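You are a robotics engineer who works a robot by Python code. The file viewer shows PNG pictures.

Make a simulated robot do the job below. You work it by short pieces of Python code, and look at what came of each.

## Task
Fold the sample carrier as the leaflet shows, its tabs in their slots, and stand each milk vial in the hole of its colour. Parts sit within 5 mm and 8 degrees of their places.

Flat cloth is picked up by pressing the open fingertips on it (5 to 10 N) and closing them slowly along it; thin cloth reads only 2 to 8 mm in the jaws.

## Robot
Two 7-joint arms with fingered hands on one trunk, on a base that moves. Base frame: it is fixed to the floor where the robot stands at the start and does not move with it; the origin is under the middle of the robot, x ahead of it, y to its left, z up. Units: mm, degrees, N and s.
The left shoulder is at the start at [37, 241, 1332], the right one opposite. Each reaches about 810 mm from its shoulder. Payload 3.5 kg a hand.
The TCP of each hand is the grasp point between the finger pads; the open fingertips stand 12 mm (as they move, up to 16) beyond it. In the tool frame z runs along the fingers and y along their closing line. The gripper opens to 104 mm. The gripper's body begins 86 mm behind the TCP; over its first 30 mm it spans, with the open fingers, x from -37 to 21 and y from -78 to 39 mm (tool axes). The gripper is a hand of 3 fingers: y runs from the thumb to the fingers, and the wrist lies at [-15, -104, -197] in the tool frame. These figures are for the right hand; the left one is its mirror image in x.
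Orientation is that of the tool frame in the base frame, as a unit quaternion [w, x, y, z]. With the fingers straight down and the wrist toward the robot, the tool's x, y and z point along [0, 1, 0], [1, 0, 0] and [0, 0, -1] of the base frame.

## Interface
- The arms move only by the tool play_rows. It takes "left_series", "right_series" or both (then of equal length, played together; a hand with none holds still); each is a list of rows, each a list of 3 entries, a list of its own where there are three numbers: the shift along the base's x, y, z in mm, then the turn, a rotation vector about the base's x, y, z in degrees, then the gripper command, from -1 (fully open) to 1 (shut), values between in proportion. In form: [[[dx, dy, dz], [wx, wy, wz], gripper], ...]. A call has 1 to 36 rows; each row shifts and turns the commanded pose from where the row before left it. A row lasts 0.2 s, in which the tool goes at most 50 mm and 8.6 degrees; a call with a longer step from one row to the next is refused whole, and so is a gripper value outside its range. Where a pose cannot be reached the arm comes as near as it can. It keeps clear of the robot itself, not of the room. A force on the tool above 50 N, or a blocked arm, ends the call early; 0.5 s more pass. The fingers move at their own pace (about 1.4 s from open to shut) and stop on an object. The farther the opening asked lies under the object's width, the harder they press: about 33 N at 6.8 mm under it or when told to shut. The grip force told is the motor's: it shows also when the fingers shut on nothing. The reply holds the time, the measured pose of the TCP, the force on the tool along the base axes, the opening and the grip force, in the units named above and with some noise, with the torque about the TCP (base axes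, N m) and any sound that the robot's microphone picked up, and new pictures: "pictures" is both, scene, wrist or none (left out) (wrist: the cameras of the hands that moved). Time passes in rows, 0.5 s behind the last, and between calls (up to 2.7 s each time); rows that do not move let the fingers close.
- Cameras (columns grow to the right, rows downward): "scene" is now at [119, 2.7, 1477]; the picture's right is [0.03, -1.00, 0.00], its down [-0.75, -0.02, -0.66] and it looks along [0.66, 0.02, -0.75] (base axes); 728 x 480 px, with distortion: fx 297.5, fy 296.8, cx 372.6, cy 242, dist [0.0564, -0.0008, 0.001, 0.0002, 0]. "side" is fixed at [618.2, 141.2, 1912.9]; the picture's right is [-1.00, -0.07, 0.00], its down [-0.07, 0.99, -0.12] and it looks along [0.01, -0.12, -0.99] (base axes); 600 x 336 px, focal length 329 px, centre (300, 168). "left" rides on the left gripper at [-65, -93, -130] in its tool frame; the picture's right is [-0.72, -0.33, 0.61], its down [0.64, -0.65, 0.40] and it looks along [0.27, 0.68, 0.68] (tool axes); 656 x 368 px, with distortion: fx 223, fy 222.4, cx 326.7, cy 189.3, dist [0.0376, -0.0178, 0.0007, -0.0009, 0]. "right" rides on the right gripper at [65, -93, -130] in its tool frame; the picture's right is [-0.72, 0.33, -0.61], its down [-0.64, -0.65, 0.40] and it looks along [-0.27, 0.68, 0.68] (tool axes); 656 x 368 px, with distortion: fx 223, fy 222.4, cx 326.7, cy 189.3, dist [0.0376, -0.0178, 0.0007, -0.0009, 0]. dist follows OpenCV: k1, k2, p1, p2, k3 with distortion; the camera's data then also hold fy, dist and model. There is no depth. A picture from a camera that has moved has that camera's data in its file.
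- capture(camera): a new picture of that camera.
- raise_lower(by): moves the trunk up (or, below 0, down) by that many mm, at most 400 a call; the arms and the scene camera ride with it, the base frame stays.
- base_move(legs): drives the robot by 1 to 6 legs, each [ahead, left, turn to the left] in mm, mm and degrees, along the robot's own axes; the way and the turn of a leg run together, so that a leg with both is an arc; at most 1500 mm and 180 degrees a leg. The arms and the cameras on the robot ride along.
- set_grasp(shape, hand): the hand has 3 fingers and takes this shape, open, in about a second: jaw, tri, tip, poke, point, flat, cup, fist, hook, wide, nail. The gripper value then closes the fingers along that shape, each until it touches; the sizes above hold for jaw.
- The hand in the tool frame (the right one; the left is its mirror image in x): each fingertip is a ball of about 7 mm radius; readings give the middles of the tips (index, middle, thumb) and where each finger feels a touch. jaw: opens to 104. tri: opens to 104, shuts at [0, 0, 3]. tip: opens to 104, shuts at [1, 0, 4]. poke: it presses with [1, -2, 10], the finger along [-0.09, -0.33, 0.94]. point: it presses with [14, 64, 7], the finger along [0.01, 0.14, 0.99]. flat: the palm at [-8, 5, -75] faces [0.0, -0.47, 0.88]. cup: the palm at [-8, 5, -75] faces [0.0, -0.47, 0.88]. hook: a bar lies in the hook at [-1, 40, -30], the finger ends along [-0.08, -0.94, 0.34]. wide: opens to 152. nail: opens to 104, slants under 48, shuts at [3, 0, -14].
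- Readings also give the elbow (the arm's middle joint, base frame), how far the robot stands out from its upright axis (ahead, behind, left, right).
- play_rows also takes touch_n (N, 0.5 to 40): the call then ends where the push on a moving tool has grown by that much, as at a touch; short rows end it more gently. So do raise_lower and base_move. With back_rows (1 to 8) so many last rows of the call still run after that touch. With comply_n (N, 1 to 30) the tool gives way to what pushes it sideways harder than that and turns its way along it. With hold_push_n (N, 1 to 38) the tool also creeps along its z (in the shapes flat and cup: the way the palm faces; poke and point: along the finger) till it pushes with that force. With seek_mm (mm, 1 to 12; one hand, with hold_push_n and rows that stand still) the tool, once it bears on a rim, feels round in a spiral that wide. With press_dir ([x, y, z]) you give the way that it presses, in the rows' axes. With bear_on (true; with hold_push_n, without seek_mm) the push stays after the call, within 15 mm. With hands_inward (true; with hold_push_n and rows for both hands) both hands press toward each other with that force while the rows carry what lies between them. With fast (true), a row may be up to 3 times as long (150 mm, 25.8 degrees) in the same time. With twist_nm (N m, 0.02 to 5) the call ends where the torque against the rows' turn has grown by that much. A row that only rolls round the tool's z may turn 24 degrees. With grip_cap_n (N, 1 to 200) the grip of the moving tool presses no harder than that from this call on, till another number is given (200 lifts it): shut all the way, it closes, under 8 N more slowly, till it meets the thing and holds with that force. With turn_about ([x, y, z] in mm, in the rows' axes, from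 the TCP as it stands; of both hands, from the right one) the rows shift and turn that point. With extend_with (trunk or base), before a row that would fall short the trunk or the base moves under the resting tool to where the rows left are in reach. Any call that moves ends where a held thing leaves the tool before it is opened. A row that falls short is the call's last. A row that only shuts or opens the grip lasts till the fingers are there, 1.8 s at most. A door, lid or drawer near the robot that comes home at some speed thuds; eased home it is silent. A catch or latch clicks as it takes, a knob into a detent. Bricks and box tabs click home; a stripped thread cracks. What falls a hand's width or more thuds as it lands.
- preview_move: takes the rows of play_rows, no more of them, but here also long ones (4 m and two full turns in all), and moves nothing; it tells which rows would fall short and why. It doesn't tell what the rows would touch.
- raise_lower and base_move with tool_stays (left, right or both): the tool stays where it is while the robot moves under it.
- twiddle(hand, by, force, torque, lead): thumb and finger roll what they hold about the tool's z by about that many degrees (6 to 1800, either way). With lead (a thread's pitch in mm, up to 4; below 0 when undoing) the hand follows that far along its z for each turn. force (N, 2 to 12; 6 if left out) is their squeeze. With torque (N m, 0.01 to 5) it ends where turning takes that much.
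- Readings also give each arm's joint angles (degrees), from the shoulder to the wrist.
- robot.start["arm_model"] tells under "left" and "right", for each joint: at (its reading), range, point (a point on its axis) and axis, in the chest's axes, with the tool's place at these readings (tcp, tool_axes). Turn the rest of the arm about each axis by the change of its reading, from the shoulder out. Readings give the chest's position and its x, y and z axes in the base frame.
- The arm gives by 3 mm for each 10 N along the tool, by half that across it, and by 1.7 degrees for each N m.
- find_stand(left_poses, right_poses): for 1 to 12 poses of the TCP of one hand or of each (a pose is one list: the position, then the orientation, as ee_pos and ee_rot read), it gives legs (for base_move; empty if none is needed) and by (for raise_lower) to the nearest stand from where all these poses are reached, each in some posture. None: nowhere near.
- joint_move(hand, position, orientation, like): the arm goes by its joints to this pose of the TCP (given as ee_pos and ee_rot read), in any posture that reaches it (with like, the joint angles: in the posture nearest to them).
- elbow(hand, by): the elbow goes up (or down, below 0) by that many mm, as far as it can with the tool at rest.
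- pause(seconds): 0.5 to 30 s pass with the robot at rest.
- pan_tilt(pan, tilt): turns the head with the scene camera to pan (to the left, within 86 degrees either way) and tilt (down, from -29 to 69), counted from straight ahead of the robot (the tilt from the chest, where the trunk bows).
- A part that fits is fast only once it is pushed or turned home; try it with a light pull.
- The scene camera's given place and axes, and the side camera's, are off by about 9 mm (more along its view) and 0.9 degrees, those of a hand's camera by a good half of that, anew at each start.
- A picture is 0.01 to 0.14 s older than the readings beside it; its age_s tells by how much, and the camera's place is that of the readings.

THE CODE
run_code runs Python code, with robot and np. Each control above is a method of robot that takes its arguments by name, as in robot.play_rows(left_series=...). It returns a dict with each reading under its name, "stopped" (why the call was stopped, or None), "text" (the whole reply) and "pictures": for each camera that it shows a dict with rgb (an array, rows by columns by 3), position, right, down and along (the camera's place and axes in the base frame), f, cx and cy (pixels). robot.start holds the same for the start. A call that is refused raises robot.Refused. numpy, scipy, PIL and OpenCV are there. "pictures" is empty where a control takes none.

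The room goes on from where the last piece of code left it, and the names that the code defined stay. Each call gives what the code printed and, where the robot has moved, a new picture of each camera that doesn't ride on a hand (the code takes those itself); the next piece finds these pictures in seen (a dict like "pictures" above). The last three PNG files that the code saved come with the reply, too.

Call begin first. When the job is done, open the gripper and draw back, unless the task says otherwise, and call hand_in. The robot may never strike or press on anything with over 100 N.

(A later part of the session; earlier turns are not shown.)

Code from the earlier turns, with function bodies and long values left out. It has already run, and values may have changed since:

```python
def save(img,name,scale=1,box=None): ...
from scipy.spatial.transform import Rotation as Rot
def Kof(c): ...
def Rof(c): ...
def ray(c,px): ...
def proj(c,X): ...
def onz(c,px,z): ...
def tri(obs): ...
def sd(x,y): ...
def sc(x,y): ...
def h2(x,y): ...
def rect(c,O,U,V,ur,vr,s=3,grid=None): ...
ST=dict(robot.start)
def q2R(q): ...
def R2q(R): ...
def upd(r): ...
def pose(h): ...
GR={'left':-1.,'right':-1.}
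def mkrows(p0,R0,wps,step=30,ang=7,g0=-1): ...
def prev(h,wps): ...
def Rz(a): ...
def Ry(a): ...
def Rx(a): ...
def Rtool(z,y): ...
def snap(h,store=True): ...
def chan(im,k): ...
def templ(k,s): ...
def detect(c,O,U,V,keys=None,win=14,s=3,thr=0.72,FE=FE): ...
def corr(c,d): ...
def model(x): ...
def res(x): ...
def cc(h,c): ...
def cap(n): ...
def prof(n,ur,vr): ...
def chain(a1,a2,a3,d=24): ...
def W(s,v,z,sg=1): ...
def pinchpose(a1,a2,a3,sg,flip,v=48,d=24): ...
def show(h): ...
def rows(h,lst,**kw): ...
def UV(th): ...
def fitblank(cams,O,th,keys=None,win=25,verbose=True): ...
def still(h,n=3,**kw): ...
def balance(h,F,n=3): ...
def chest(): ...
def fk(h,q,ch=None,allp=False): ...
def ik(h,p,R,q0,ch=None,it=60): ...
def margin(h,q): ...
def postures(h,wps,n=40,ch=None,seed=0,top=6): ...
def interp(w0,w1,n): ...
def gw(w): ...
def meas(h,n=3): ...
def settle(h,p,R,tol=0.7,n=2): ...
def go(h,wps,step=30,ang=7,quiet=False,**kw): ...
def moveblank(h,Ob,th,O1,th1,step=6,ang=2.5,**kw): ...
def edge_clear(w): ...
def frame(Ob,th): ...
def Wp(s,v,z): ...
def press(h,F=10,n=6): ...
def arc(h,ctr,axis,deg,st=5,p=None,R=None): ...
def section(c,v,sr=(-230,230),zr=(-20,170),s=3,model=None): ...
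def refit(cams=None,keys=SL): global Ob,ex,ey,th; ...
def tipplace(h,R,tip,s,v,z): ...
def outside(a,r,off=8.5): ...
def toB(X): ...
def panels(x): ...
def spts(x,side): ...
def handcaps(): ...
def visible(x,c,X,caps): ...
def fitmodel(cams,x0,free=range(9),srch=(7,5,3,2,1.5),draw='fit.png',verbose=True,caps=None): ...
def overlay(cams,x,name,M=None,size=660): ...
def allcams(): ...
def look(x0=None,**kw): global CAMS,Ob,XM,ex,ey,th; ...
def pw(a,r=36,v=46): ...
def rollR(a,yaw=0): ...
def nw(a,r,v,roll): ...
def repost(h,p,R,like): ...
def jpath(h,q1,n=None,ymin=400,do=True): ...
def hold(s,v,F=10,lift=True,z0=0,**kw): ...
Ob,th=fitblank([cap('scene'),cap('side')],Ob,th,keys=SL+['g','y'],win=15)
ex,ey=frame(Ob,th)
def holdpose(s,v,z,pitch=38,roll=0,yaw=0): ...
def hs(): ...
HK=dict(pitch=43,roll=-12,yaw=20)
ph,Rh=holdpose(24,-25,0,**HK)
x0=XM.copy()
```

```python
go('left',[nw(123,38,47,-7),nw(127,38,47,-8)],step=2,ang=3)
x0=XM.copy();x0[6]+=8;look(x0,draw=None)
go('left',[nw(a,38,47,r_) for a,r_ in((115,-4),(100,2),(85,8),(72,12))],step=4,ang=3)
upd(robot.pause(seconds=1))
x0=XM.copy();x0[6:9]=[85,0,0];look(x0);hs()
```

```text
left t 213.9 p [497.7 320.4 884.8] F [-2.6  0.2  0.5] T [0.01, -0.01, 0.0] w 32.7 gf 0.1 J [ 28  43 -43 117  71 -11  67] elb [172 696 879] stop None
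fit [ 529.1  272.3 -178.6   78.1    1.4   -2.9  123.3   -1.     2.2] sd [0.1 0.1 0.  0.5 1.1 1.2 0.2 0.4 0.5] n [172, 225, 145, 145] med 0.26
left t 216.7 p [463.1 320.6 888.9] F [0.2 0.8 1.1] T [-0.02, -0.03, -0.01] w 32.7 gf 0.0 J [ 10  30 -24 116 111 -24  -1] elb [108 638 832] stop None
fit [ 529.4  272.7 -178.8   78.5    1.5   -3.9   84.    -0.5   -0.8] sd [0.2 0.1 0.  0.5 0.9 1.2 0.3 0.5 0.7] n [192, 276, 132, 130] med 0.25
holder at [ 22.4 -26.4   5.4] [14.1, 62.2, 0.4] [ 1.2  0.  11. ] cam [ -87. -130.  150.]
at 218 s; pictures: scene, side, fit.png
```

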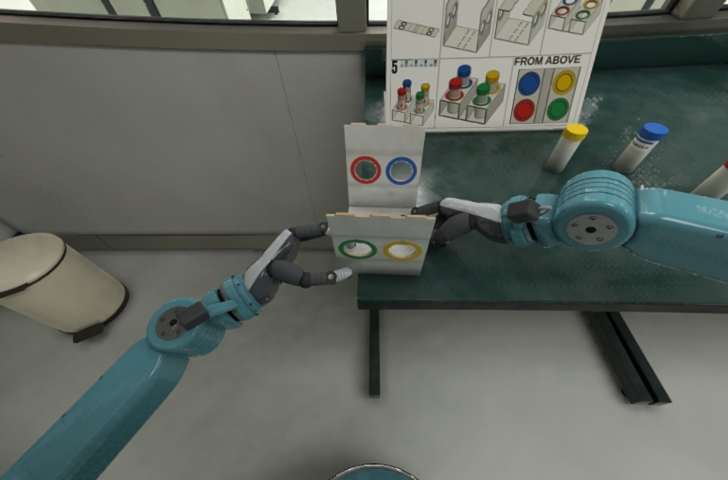

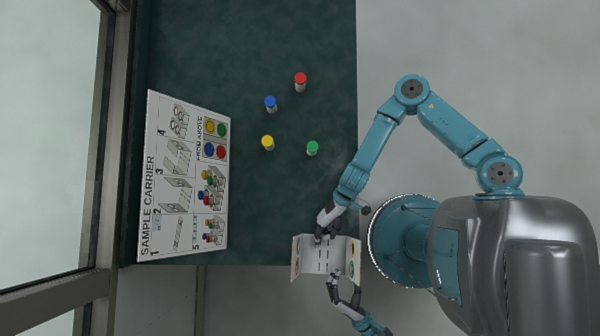

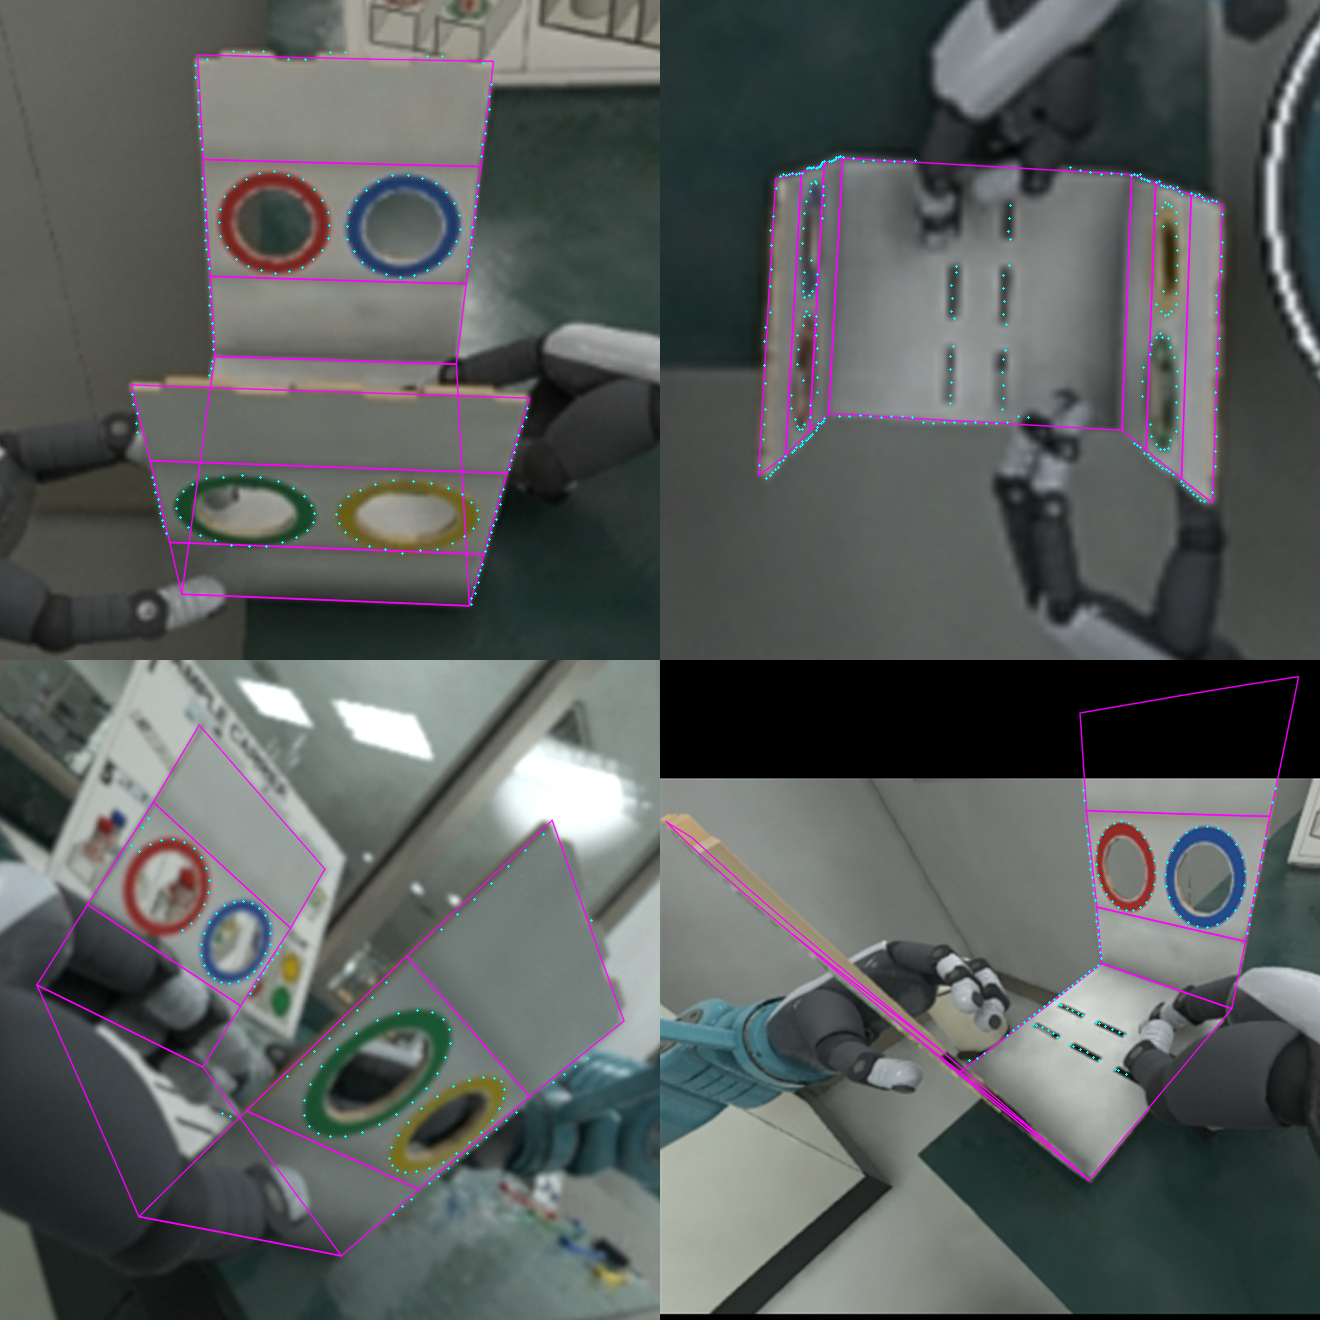

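```python
p,R=pose('left')
go('left',[(p+50*ey,R),(p+110*ey+[30,0,50],rollR(10))],step=12,ang=4)
upd(robot.set_grasp(shape='tip',hand='left'));GR['left']=-1
TIPS={}
for w_ in (60,40,30,20,10):
    upd(robot.play_rows(left_series=[[[0,0,0],[0,0,0],gw(w_)]]*3));GR['left']=gw(w_)
    TIPS[w_]=np.array(ST['left_fingertips']);print(w_,ST['left_gripper_width'],ST['left_fingertips'])
    if w_==20: 
        c=cap('scene');q=proj(c,pose('left')[0]).astype(int);save(c['rgb'],'a.png',6,(q[0]-110,q[1]-50,q[0]+40,q[1]+70));save(cap('left')['rgb'],'b.png',2)
hs()
```

```text
left t 220.6 p [488.8 430.8 938.8] F [ 0.   0.7 -1. ] T [-0.03, -0.01, 0.01] w 32.7 gf 0.0 J [ 12  40  -8 114 124 -34   4] elb [117 693 870] stop None
60 58.6 [[0.2, 37.5, 3.9], [8.8, -4.5, -47.2], [-0.2, -37.7, 2.3]]
40 39.8 [[-0.2, 27.1, 4.6], [8.8, -4.5, -47.2], [-0.4, -27.7, 2.7]]
30 31.7 [[-1.7, 21.9, 4.6], [8.8, -4.5, -47.2], [0.4, -22.9, 2.7]]
20 18.9 [[0.4, 17.0, 3.7], [8.8, -4.5, -47.2], [-0.4, -18.5, 2.6]]
10 9.4 [[-0.8, 11.4, 4.7], [8.8, -4.5, -47.2], [0.6, -13.5, 3.2]]
holder at [ 22.9 -26.    5.8] [14.4, 63.0, 0.0] [ 1.3 -0.8  9.9] cam [ -87. -130.  150.]
at 229 s; pictures: scene, side, a.png, b.png
```

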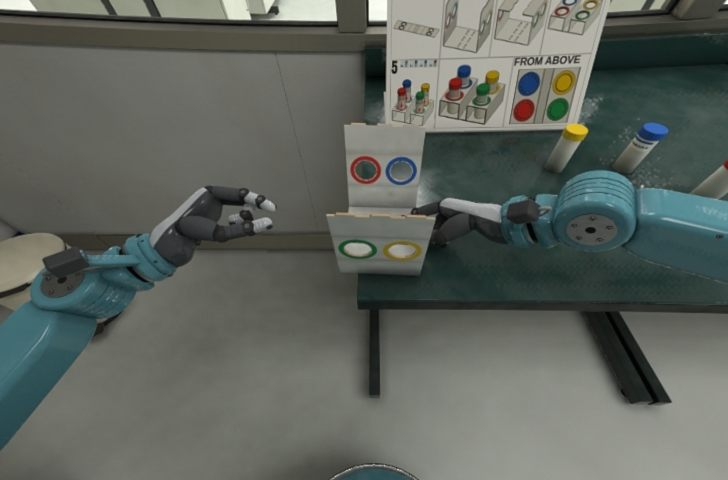

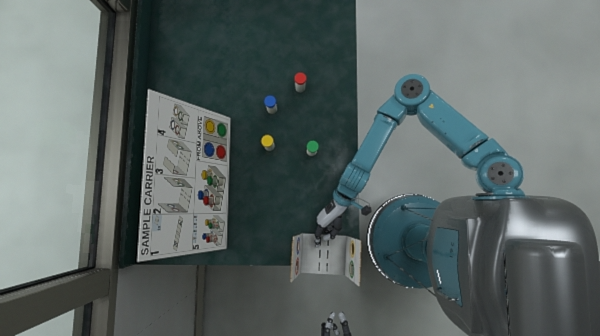

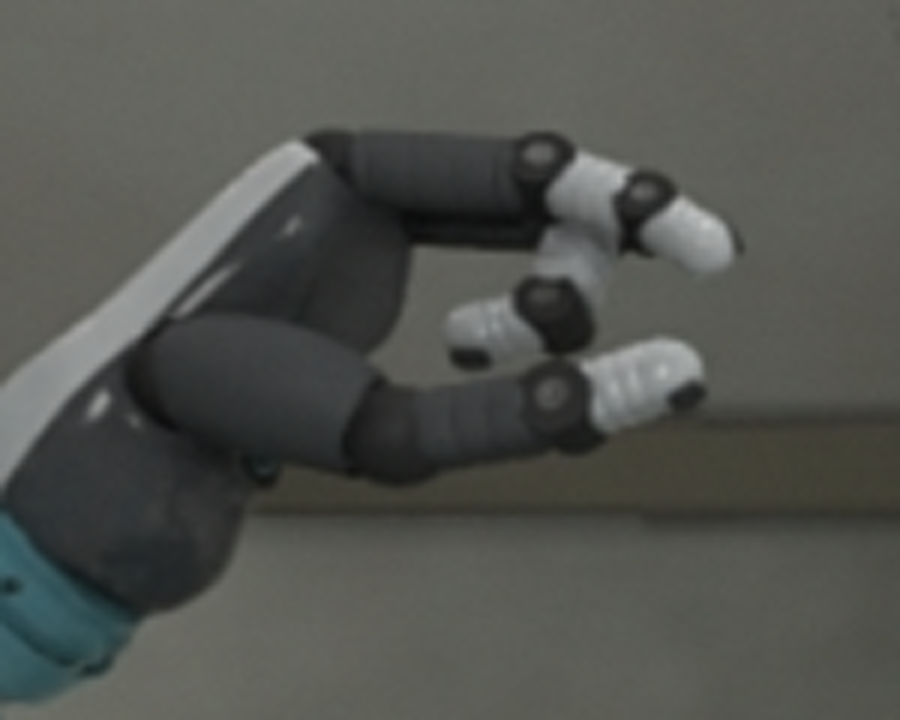

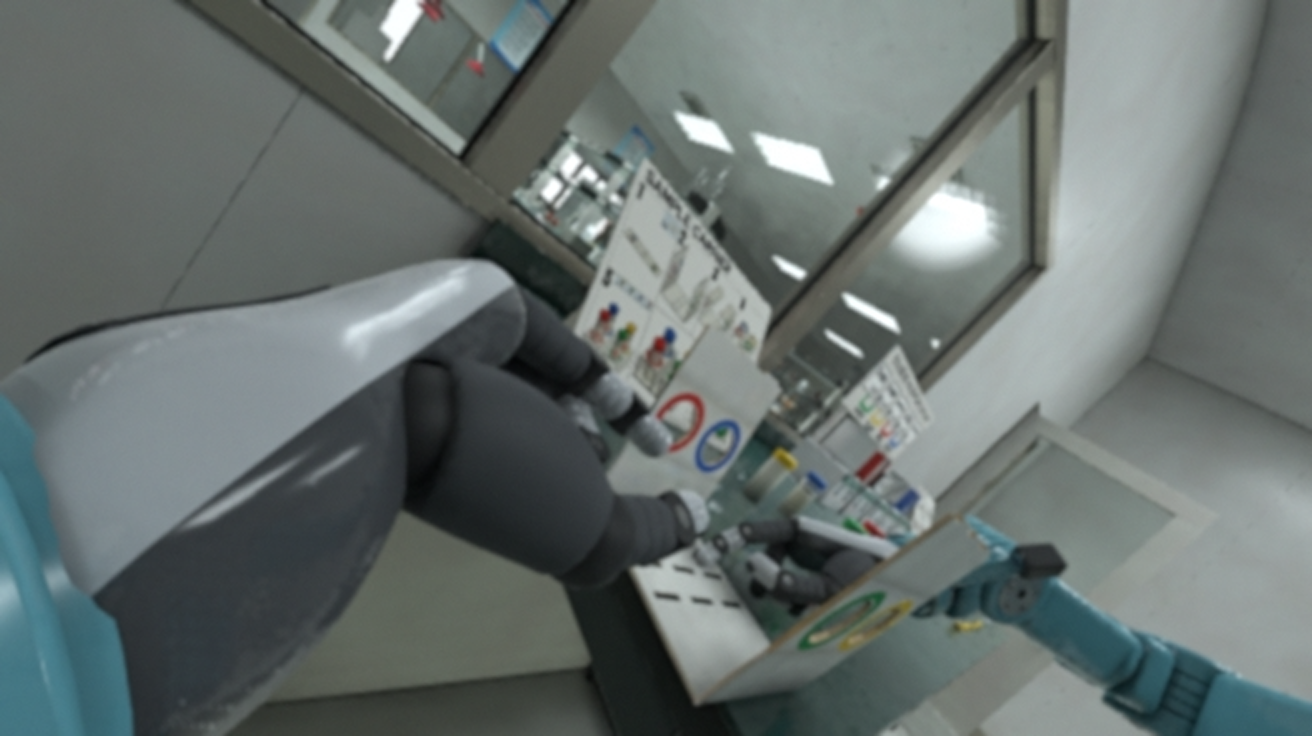

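```python
def dv(a): a=np.radians(a);return np.array([np.cos(a),np.sin(a)])
def nv(a): a=np.radians(a);return np.array([-np.sin(a),np.cos(a)])   # inner normal
def two(sg,A,B,thumbA,v=47,yaw=0):
    # A, B: ball centres (s,z) in the wing's own half; returns pose and opening
    PA=Wp(sg*A[0],v,A[1]);PB=Wp(sg*B[0],v,B[1]);T_,I_=(PA,PB) if thumbA else (PB,PA)
    D=np.linalg.norm(I_-T_);R=Rtool(-ey,I_-T_)
    return ((T_+I_)/2-R@np.array([0,-0.4,3.4]),R,gw(D-15.3)),D
def wrench(cr,t0,a,D,back,sg,thumbA,v=47):
    # crease at cr, lower panel direction t0, fold angle a; fulcrum on the lower panel 'back' mm before the crease
    back=max(back,8.5*np.tan(np.radians(a/2)))
    A=cr-back*dv(t0)+8.5*nv(t0);Q=cr-8.5*nv(t0+a)-A;d=dv(t0+a);b=Q@d
    rp=-b+np.sqrt(max(0,b*b-Q@Q+D*D));B=cr-8.5*nv(t0+a)+rp*d
    w,_=two(sg,A,B,thumbA,v);return w,rp
def crease3(a1): return np.array([70,-1.5])+103*dv(a1)
for nm,sg,a1,tA in(('near thumb-fulcrum',-1,84,True),('near index-fulcrum',-1,84,False),('far thumb-fulcrum',1,80,True),('far index-fulcrum',1,80,False)):
    w=[wrench(crease3(a1),a1,a,D,6,sg,tA) for a,D in((0,38),(30,38),(60,33),(90,33),(120,28))]
    print(nm,[round(r) for _,r in w],[round(np.degrees(np.arctan2(x[1][2,1],x[1][:,1]@ex))) for x,_ in w])
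    postures('left',[x[:2] for x,_ in w],n=16,top=3)
```

```text
near thumb-fulcrum [28, 32, 32, 37, 37] [123, 96, 69, 37, 13]
22 [ 37  17 -21  87 -35  87  65] [242. 586. 846.] -> [ 28  48 -43 122 -20   5 144] [169. 712. 896.]
11 [  34   -4    3   87  124 -104  -99] [239. 488. 829.] -> [ 10  14  -9 122  86 -42  20] [112. 567. 806.]
1 [ 34   9 -11  87 -44  93  72] [238. 549. 834.] -> [ 25  45 -39 122 -48   7 171] [162. 704. 886.]
near index-fulcrum [28, 32, 32, 37, 37] [-57, -84, -111, -143, -167]
9 [  72   62  -69  135 -103   36  -40] [ 236.  760. 1025.] -> [ 79  37 -76  82 -26  86 -13] [ 332.  674. 1006.]
9 [  52   55  -46  135 -104   49  -44] [225. 742. 967.] -> [ 68  33 -56  82 -38  92  -4] [321. 657. 962.]
0 [ 136   51 -142  135  -19   -4 -110] [ 272.  732. 1193.] -> [ 120   23 -147   82   25   85  -54] [ 375.  619. 1163.]
far thumb-fulcrum [28, 32, 32, 37, 37] [53, 80, 107, 139, 163]
far index-fulcrum [28, 32, 32, 37, 37] [-127, -100, -73, -41, -17]
20 [ 92  18 -71  42 -48  95 -47] [ 391.  584. 1053.] -> [  68   47  -71  103  -89   10 -101] [282. 712. 980.]
18 [ 90  17 -67  42 -51  97 -46] [ 390.  582. 1048.] -> [  64   46  -65  103  -91   13 -101] [277. 708. 967.]
15 [ 87  16 -57  42 -60 100 -44] [ 390.  576. 1037.] -> [  55   42  -53  103  -95   21 -103] [266. 694. 936.]
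at 229 s; pictures: none, as the robot has not moved
```

```python
def unhold(dz=8):
    p,R=pose('right');go('right',[(p+[0,0,dz],R)],step=4,quiet=True)
unhold()
w0,_=wrench(crease3(82),82,0,38,6,-1,True)
p,R=pose('left');go('left',[([500,500,930],R)],step=25)
q,e=ik('left',w0[0]+130*ey,w0[1],[37,25,-25,85,-25,87,70]);print(q,e)
jpath('left',q,ymin=390)
look(XM)
```

```text
left t 231.8 p [501.3 499.8 930.7] F [-0.2 -0.8  0. ] T [-0.02, -0.03, -0.01] w 9.5 gf 0.0 J [ 12  40   0 103 131 -48  -1] elb [118 696 870] stop None
[ 37.48  32.19 -17.36  80.54 -21.68 100.49  63.79] 0.26087798721981
swept [396. 451. 852.] [ 652.  658. 1065.]
left t 237.5 p [439.9 450.7 965.2] F [-0.2 -0.4 -0.3] T [-0.05, 0.05, 0.0] w 9.5 gf 0.1 J [ 38  33 -20  80 -20 100  62] elb [226 666 879] stop None
fit [ 529.4  272.1 -178.5   80.1   -0.7   -2.3   80.6    3.1   -3. ] sd [0.2 0.1 0.1 0.4 0.8 0.9 0.4 0.8 0.9] n [205, 293, 0, 132] med 0.25
at 238 s; pictures: scene, side, fit.png
```

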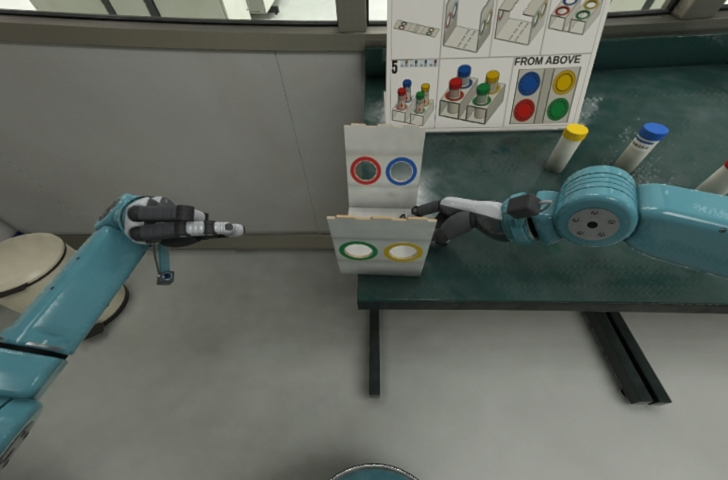

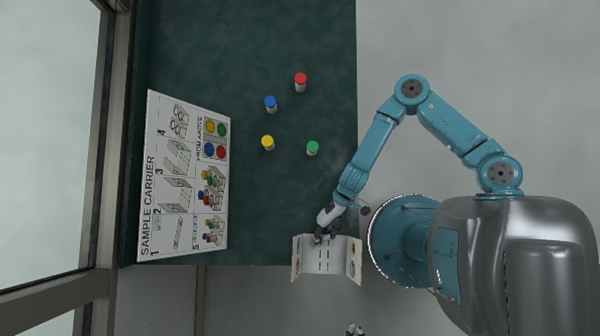

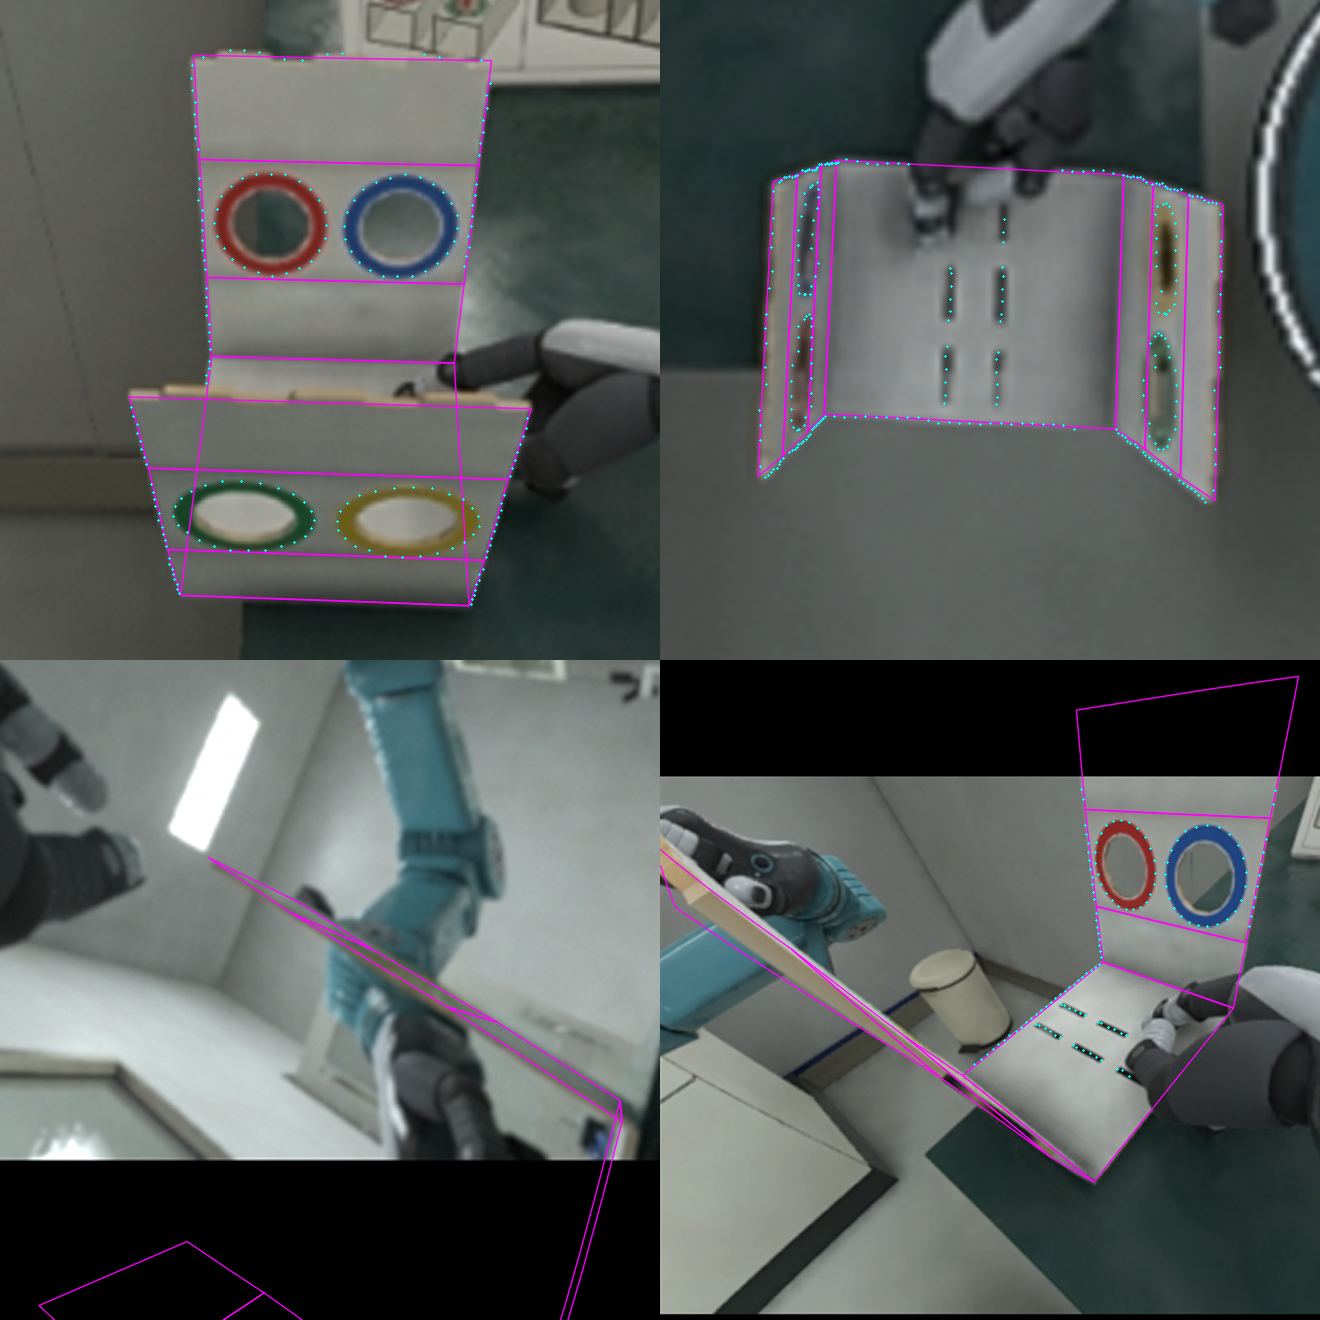

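```python
HK=dict(pitch=43,roll=-12,yaw=25)
A1=82
w0,_=wrench(crease3(A1),A1,0,38,6,-1,True)
go('left',[(w0[0]+45*ey,w0[1],gw(40))],step=15,ang=4)
hold(22,-25,lift=False,**HK)
look(XM,draw=None)
w0,_=wrench(crease3(A1),A1,0,38,6,-1,True)
go('left',[(w0[0]+25*ey,w0[1])],step=6,quiet=True)
go('left',[(w0[0],w0[1])],step=4,touch_n=3)
rows('left',[[[0,0,0],[0,0,0],w0[2]]]*2)
w=[wrench(crease3(A1),A1,a,D,6,-1,True)[0] for a,D in[(a,38) for a in range(4,41,4)]+[(a,33) for a in range(44,61,4)]]
go('left',w,step=10,ang=7);hs();print(ST['left_fingertips'],ST.get('left_touch'))
x0=XM.copy();x0[6:9]=[80,5,50];look(x0)
```

```text
left t 239.3 p [441.  366.  966.4] F [-0.7  0.2 -1.4] T [-0.02, 0.01, 0.0] w 39.2 gf 0.0 J [ 38  26 -24  87 -27  89  61] elb [236 630 863] stop None
right t 242.7 p [494.2 218.1 855.4] F [-1.3  1.  11.4] T [0.37, -0.67, 0.11] w 0.0 gf 0.0 J [ 76  55 -80 120  68 -34  69] elb [ 326 -202 1019] stop None
holder at [ 22.9 -24.2   5.7] [15.3, 64.4, -0.3] [-1.3  1.  11.4] cam [ -95. -123.  149.]
fit [ 530.4  276.1 -179.3   79.8   -0.5   -3.3   80.6    1.9    2.2] sd [0.2 0.1 0.1 0.5 0.8 1.  0.4 0.8 0.9] n [213, 293, 0, 131] med 0.25
left t 245.7 p [445.5 323.4 965.4] F [0.6 0.4 0. ] T [0.01, 0.02, -0.01] w 39.2 gf 0.1 J [ 40  22 -28  86 -30  86  60] elb [248 606 859] stop None
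left t 247.4 p [445.5 323.7 965.5] F [-0.5  0.8  0.3] T [0.04, -0.06, -0.01] w 17.8 gf 2.2 J [ 40  22 -28  86 -30  86  60] elb [248 606 859] stop None
left t 250.9 p [458.  326.1 965.4] F [ 1.1 -0.2  2.1] T [0.04, -0.15, -0.05] w 16.3 gf 0.5 J [ 27  30 -30 102 -18  51  93] elb [184 642 845] stop None
holder at [ 19.5 -28.8   6.1] [14.2, 61.6, 0.5] [0.6 1.1 8.9] cam [ -94. -128.  150.]
[[-1.8, 12.0, 2.9], [7.9, -4.1, -51.8], [3.8, -11.1, 1.6]] [[4.3, 9.9, 3.5], None, [-1.3, -17.5, -4.8]]
fit [ 530.   274.1 -178.5   80.5   -1.4   -3.7   79.    11.6   39. ] sd [0.2 0.1 0.  0.4 0.7 1.  0.3 0.5 0.3] n [199, 211, 75, 179] med 0.25
at 251 s; pictures: scene, side, fit.png
```

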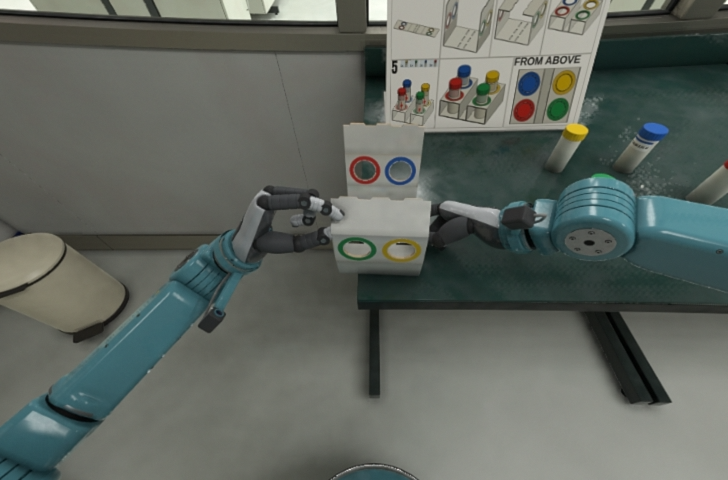

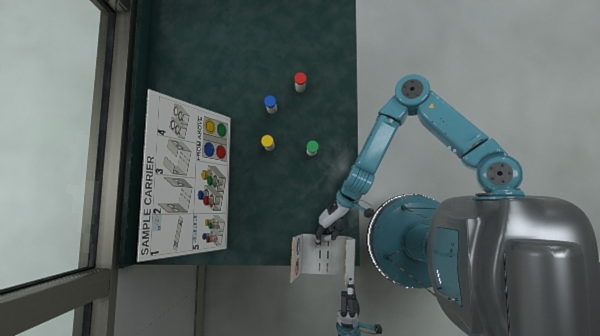

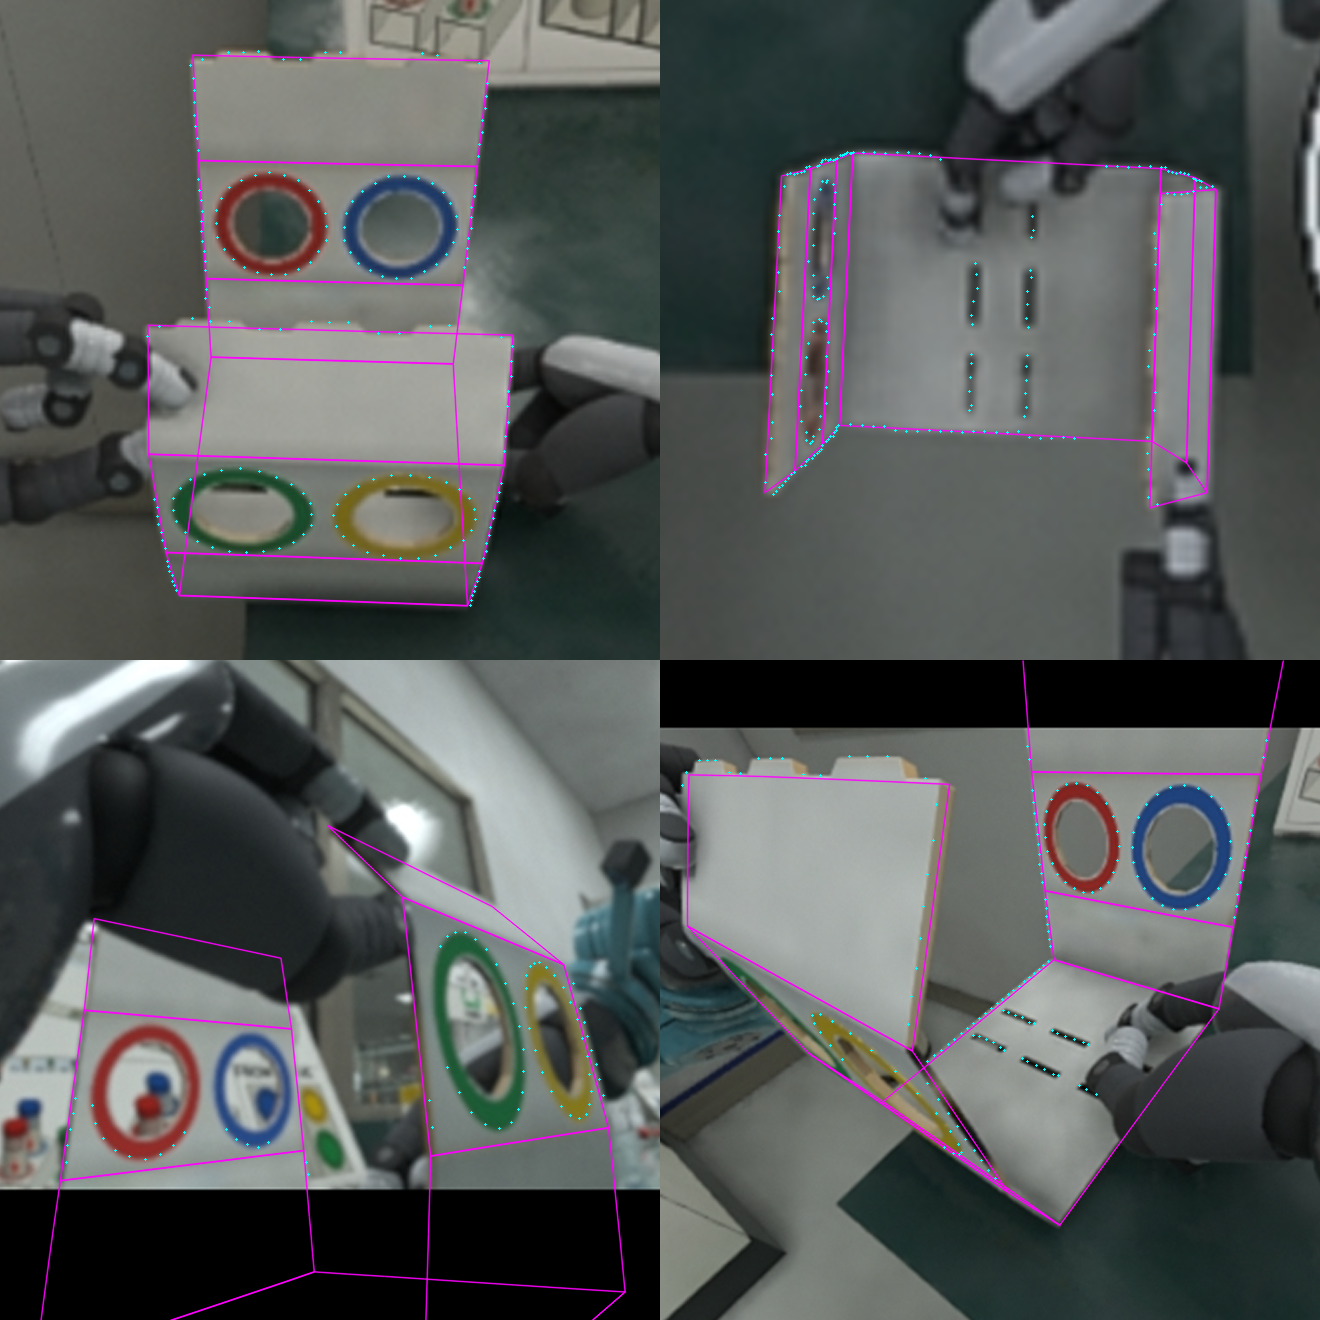

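```python
w=[wrench(crease3(A1),A1,a,33,6,-1,True)[0] for a in range(64,105,4)]
go('left',w,step=10,ang=7);hs();print(ST['left_fingertips'],ST.get('left_touch'))
x0=XM.copy();x0[6:9]=[80,10,82];look(x0)
p,R=pose('left');print([toB(p+R@np.array(f)).round(1) for f in ST['left_fingertips']])
```

```text
left t 253.5 p [470.2 324.1 951.7] F [-0.4  0.5  2.9] T [-0.02, -0.03, -0.03] w 15.1 gf 0.2 J [ 26  44 -40 120  -6  12 120] elb [164 702 885] stop None
holder at [ 19.4 -26.4   6.1] [14.2, 61.6, 0.5] [-0.6  0.5  9.3] cam [ -96. -124.  150.]
[[-0.8, 12.3, 3.6], [9.1, -3.8, -48.8], [1.2, -12.9, 2.5]] [[4.4, 9.6, 3.9], None, [-2.4, -21.8, -5.0]]
fit [ 528.2  273.4 -175.9   80.1   -1.1   -3.1   79.3   13.2   93.1] sd [0.2 0.1 0.  0.4 0.7 0.9 0.3 0.4 0.2] n [201, 198, 59, 181] med 0.25
[array([-43.4,  50.6, 104.1]), array([-51.8, 103.5,  88.7]), array([-65.5,  52.7,  91.9])]
at 254 s; pictures: scene, side, fit.png
```

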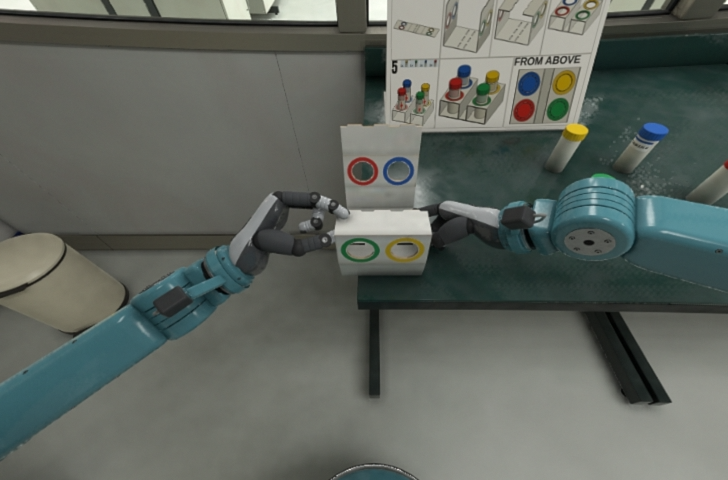

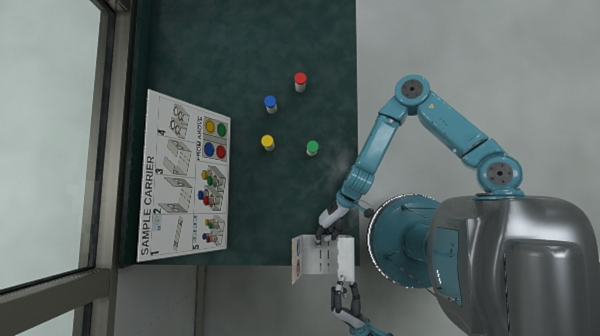

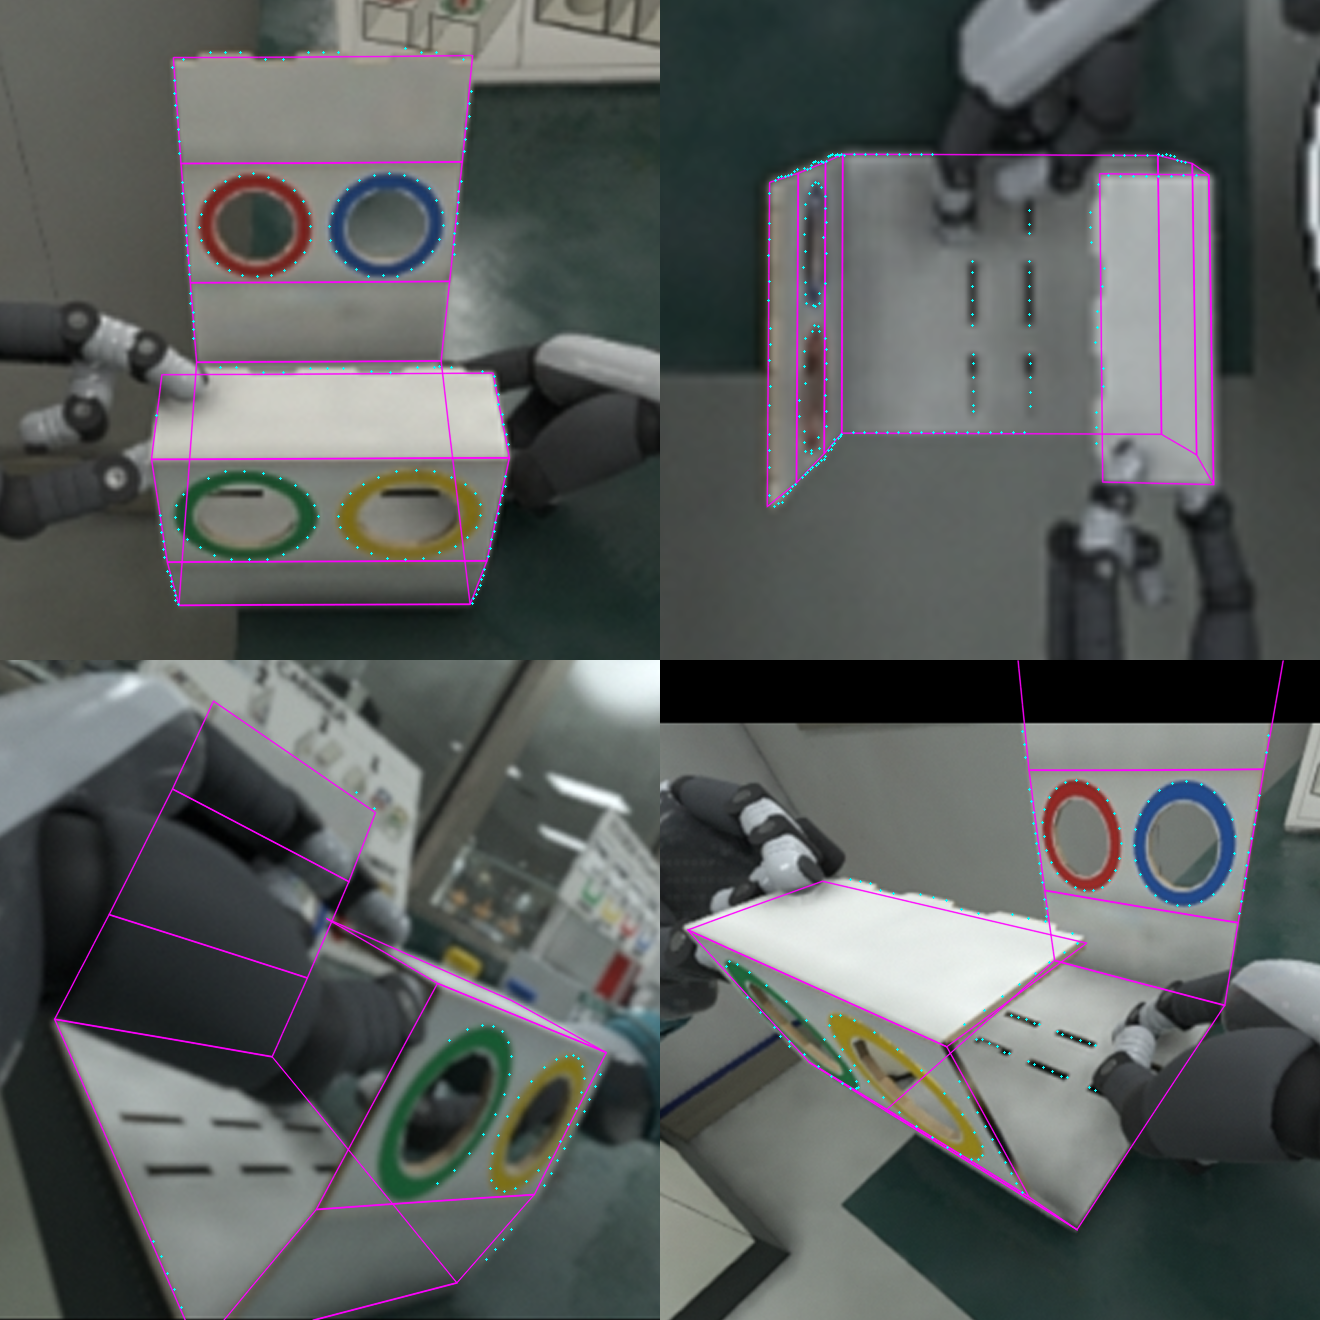

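```python
def cr3(a): return chain(*a)[1]+[0,-1.5]
def cr2(a): return chain(*a)[0]+[0,-1.5]
c3=cr3(XM[6:9])+[-1,0];t0=XM[6]+XM[7]
w=[wrench(c3,t0,a,25.5,6,-1,True,v=49)[0][:2] for a in range(96,123,3)]
p,R=pose('left');print(toB(p),toB(w[0][0]),Rot.from_matrix(w[0][1]@R.T).as_rotvec(degrees=True))
go('left',w,step=10,ang=7);hs();print(ST['left_fingertips'],ST.get('left_touch'))
x0=XM.copy();x0[8]=118;look(x0)
p,R=pose('left');print([toB(p+R@np.array(f)).round(1) for f in ST['left_fingertips']])
```

```text
[-54.16  54.71  98.3 ] [-55.83  52.4   98.1 ] [ 0.2  -8.95  2.35]
left t 256.0 p [470.7 321.4 939.5] F [0.2 0.2 3.2] T [-0.05, -0.01, -0.01] w 14.2 gf 0.4 J [ 26  47 -43 125   2  -1 124] elb [160 708 892] stop None
holder at [ 21.  -26.8   6. ] [14.2, 62.5, -0.1] [-0.3  0.7  9.1] cam [-100. -119.  150.]
[[-0.6, 11.4, 3.7], [9.1, -3.8, -48.8], [-0.2, -13.6, 2.8]] [[2.4, 7.8, 3.7], None, [-1.9, -21.0, -4.7]]
fit [ 527.1  271.9 -174.5   78.6    1.3   -3.8   79.3   10.5  115.8] sd [0.2 0.1 0.1 0.5 0.9 1.1 0.3 0.4 0.2] n [203, 196, 76, 174] med 0.26
[array([-40.3,  50.8,  88.6]), array([-52.7, 103.5,  76.3]), array([-64.9,  52.1,  84. ])]
at 256 s; pictures: scene, side, fit.png
```

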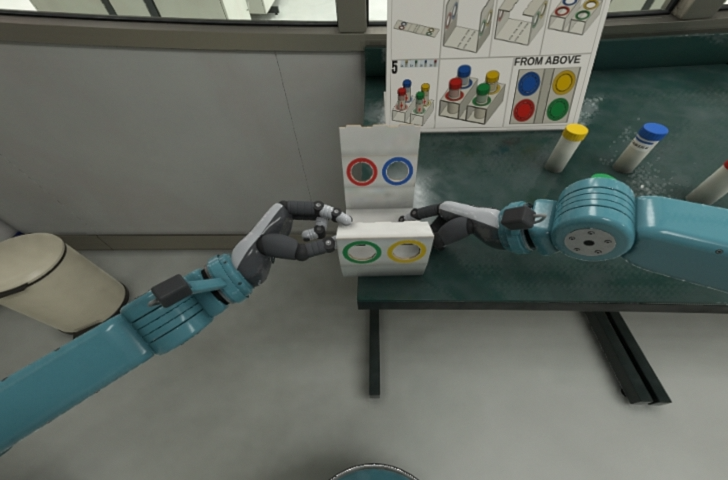

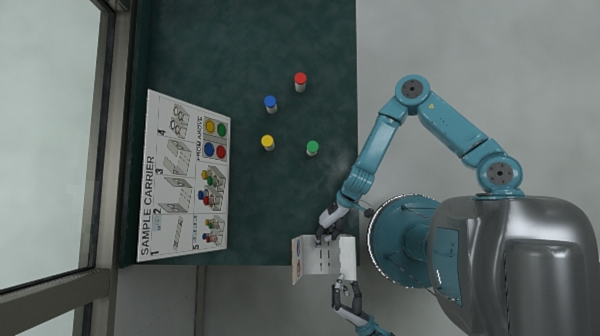

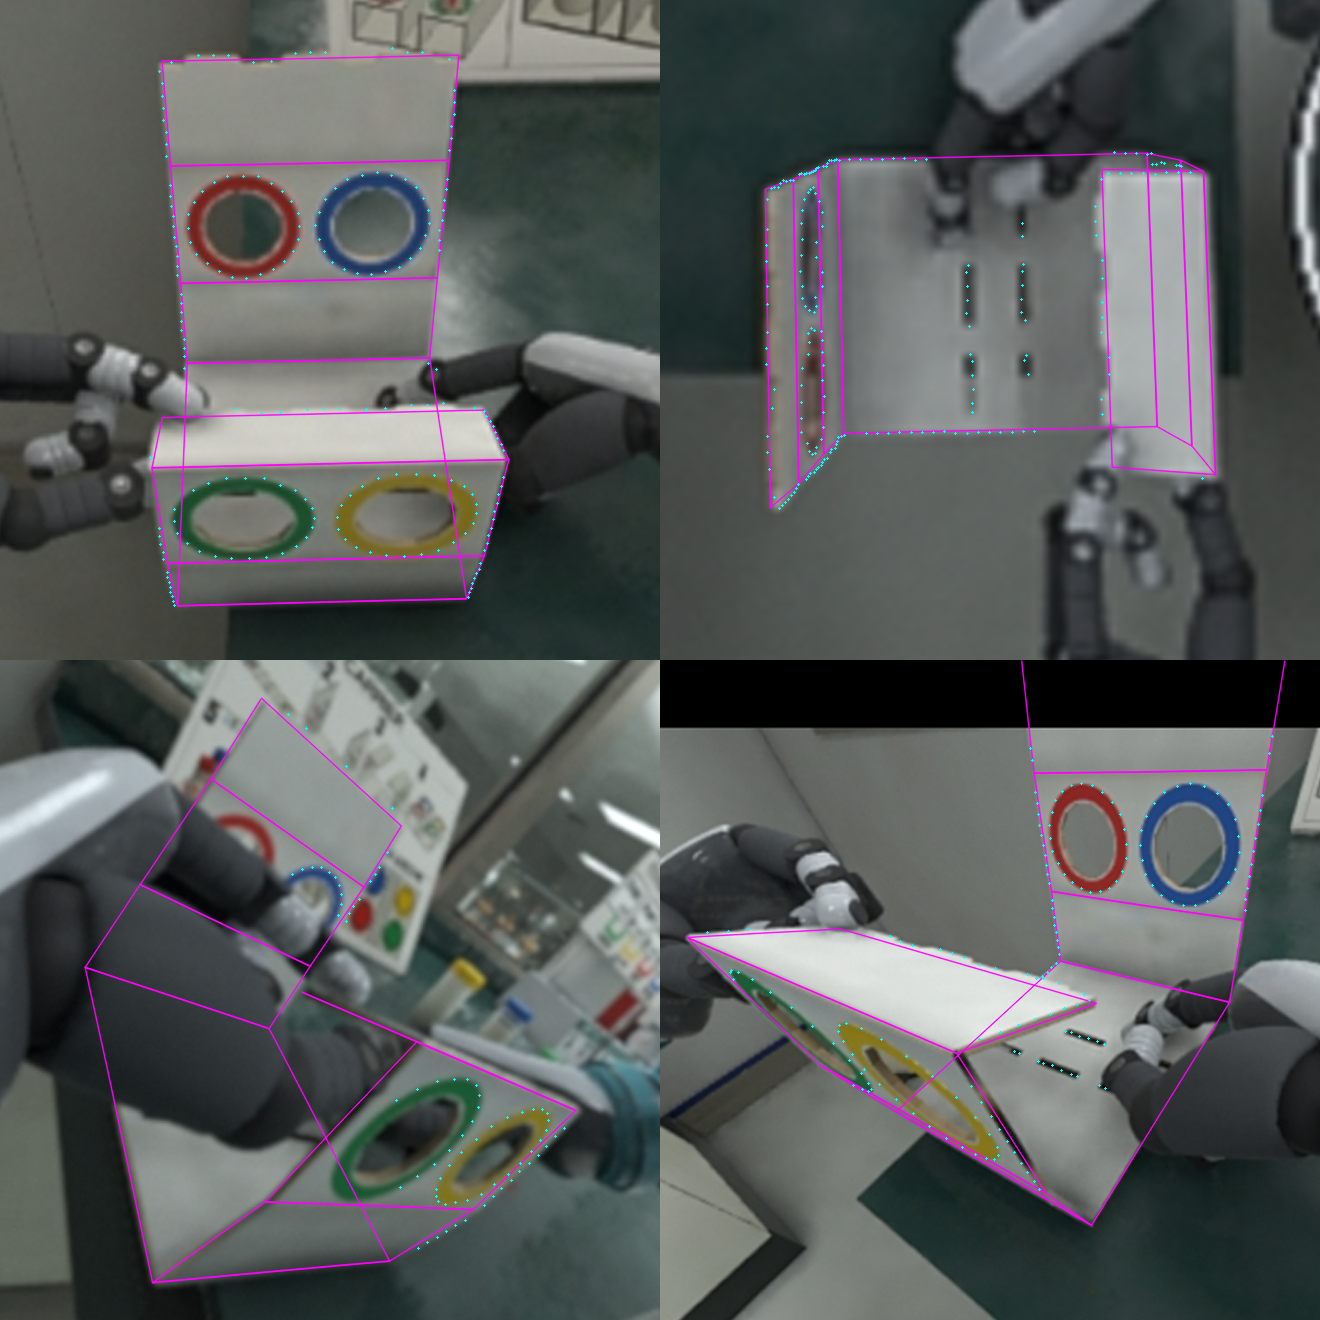

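```python
c3=cr3(XM[6:9]);t0=XM[6]+XM[7]
w=[wrench(c3,t0,a,25.5,6,-1,True,v=50)[0][:2] for a in range(114,70,-6)]
go('left',w,step=10,ang=7)
p,R=pose('left')
go('left',[(p+[0,0,0],R,gw(32))]);still('left',2)
go('left',[(p+20*ey,R),(p+70*ey,R)],step=6)
x0=XM.copy();x0[6:9]=[80,3,80];look(x0);hs()
```

```text
>> ['stopped in row 9 (left hand): the held thing left the tool; the commanded pose is now the measured one']
left t 258.1 p [459.7 317.9 957.6] F [0.6 0.5 0.7] T [-0.01, 0.0, -0.01] w 20.6 gf 0.2 J [ 19  33 -31 114 -16  29 104] elb [147 655 847] stop stopped in row 9 (left hand): the held thing left the tool; the commanded pose is now the measured one
left t 259.0 p [459.6 317.9 957.3] F [0.2 0.8 0.3] T [-0.01, 0.0, 0.02] w 33.1 gf 0.1 J [ 19  33 -31 114 -16  29 104] elb [147 655 847] stop None
left t 259.4 p [459.6 317.9 957.4] F [ 1.  -0.3  0.5] T [-0.01, -0.01, 0.0] w 32.2 gf 0.0 J [ 19  33 -31 114 -16  29 104] elb [148 655 847] stop None
left t 262.4 p [452.7 388.1 957.6] F [ 0.3 -0.3  0.2] T [-0.02, -0.03, 0.02] w 32.2 gf 0.1 J [ 14  42 -22 113 -10  37 105] elb [122 691 869] stop None
fit [ 526.9  272.1 -174.2   79.3   -0.5   -2.1   74.     1.2   77.4] sd [0.2 0.1 0.  0.5 0.9 1.1 0.3 0.5 0.2] n [213, 216, 102, 152] med 0.25
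holder at [ 21.5 -26.3   6.1] [14.2, 62.5, -0.1] [-1.3  0.   9.8] cam [-102. -114.  150.]
at 262 s; pictures: scene, side, fit.png
```

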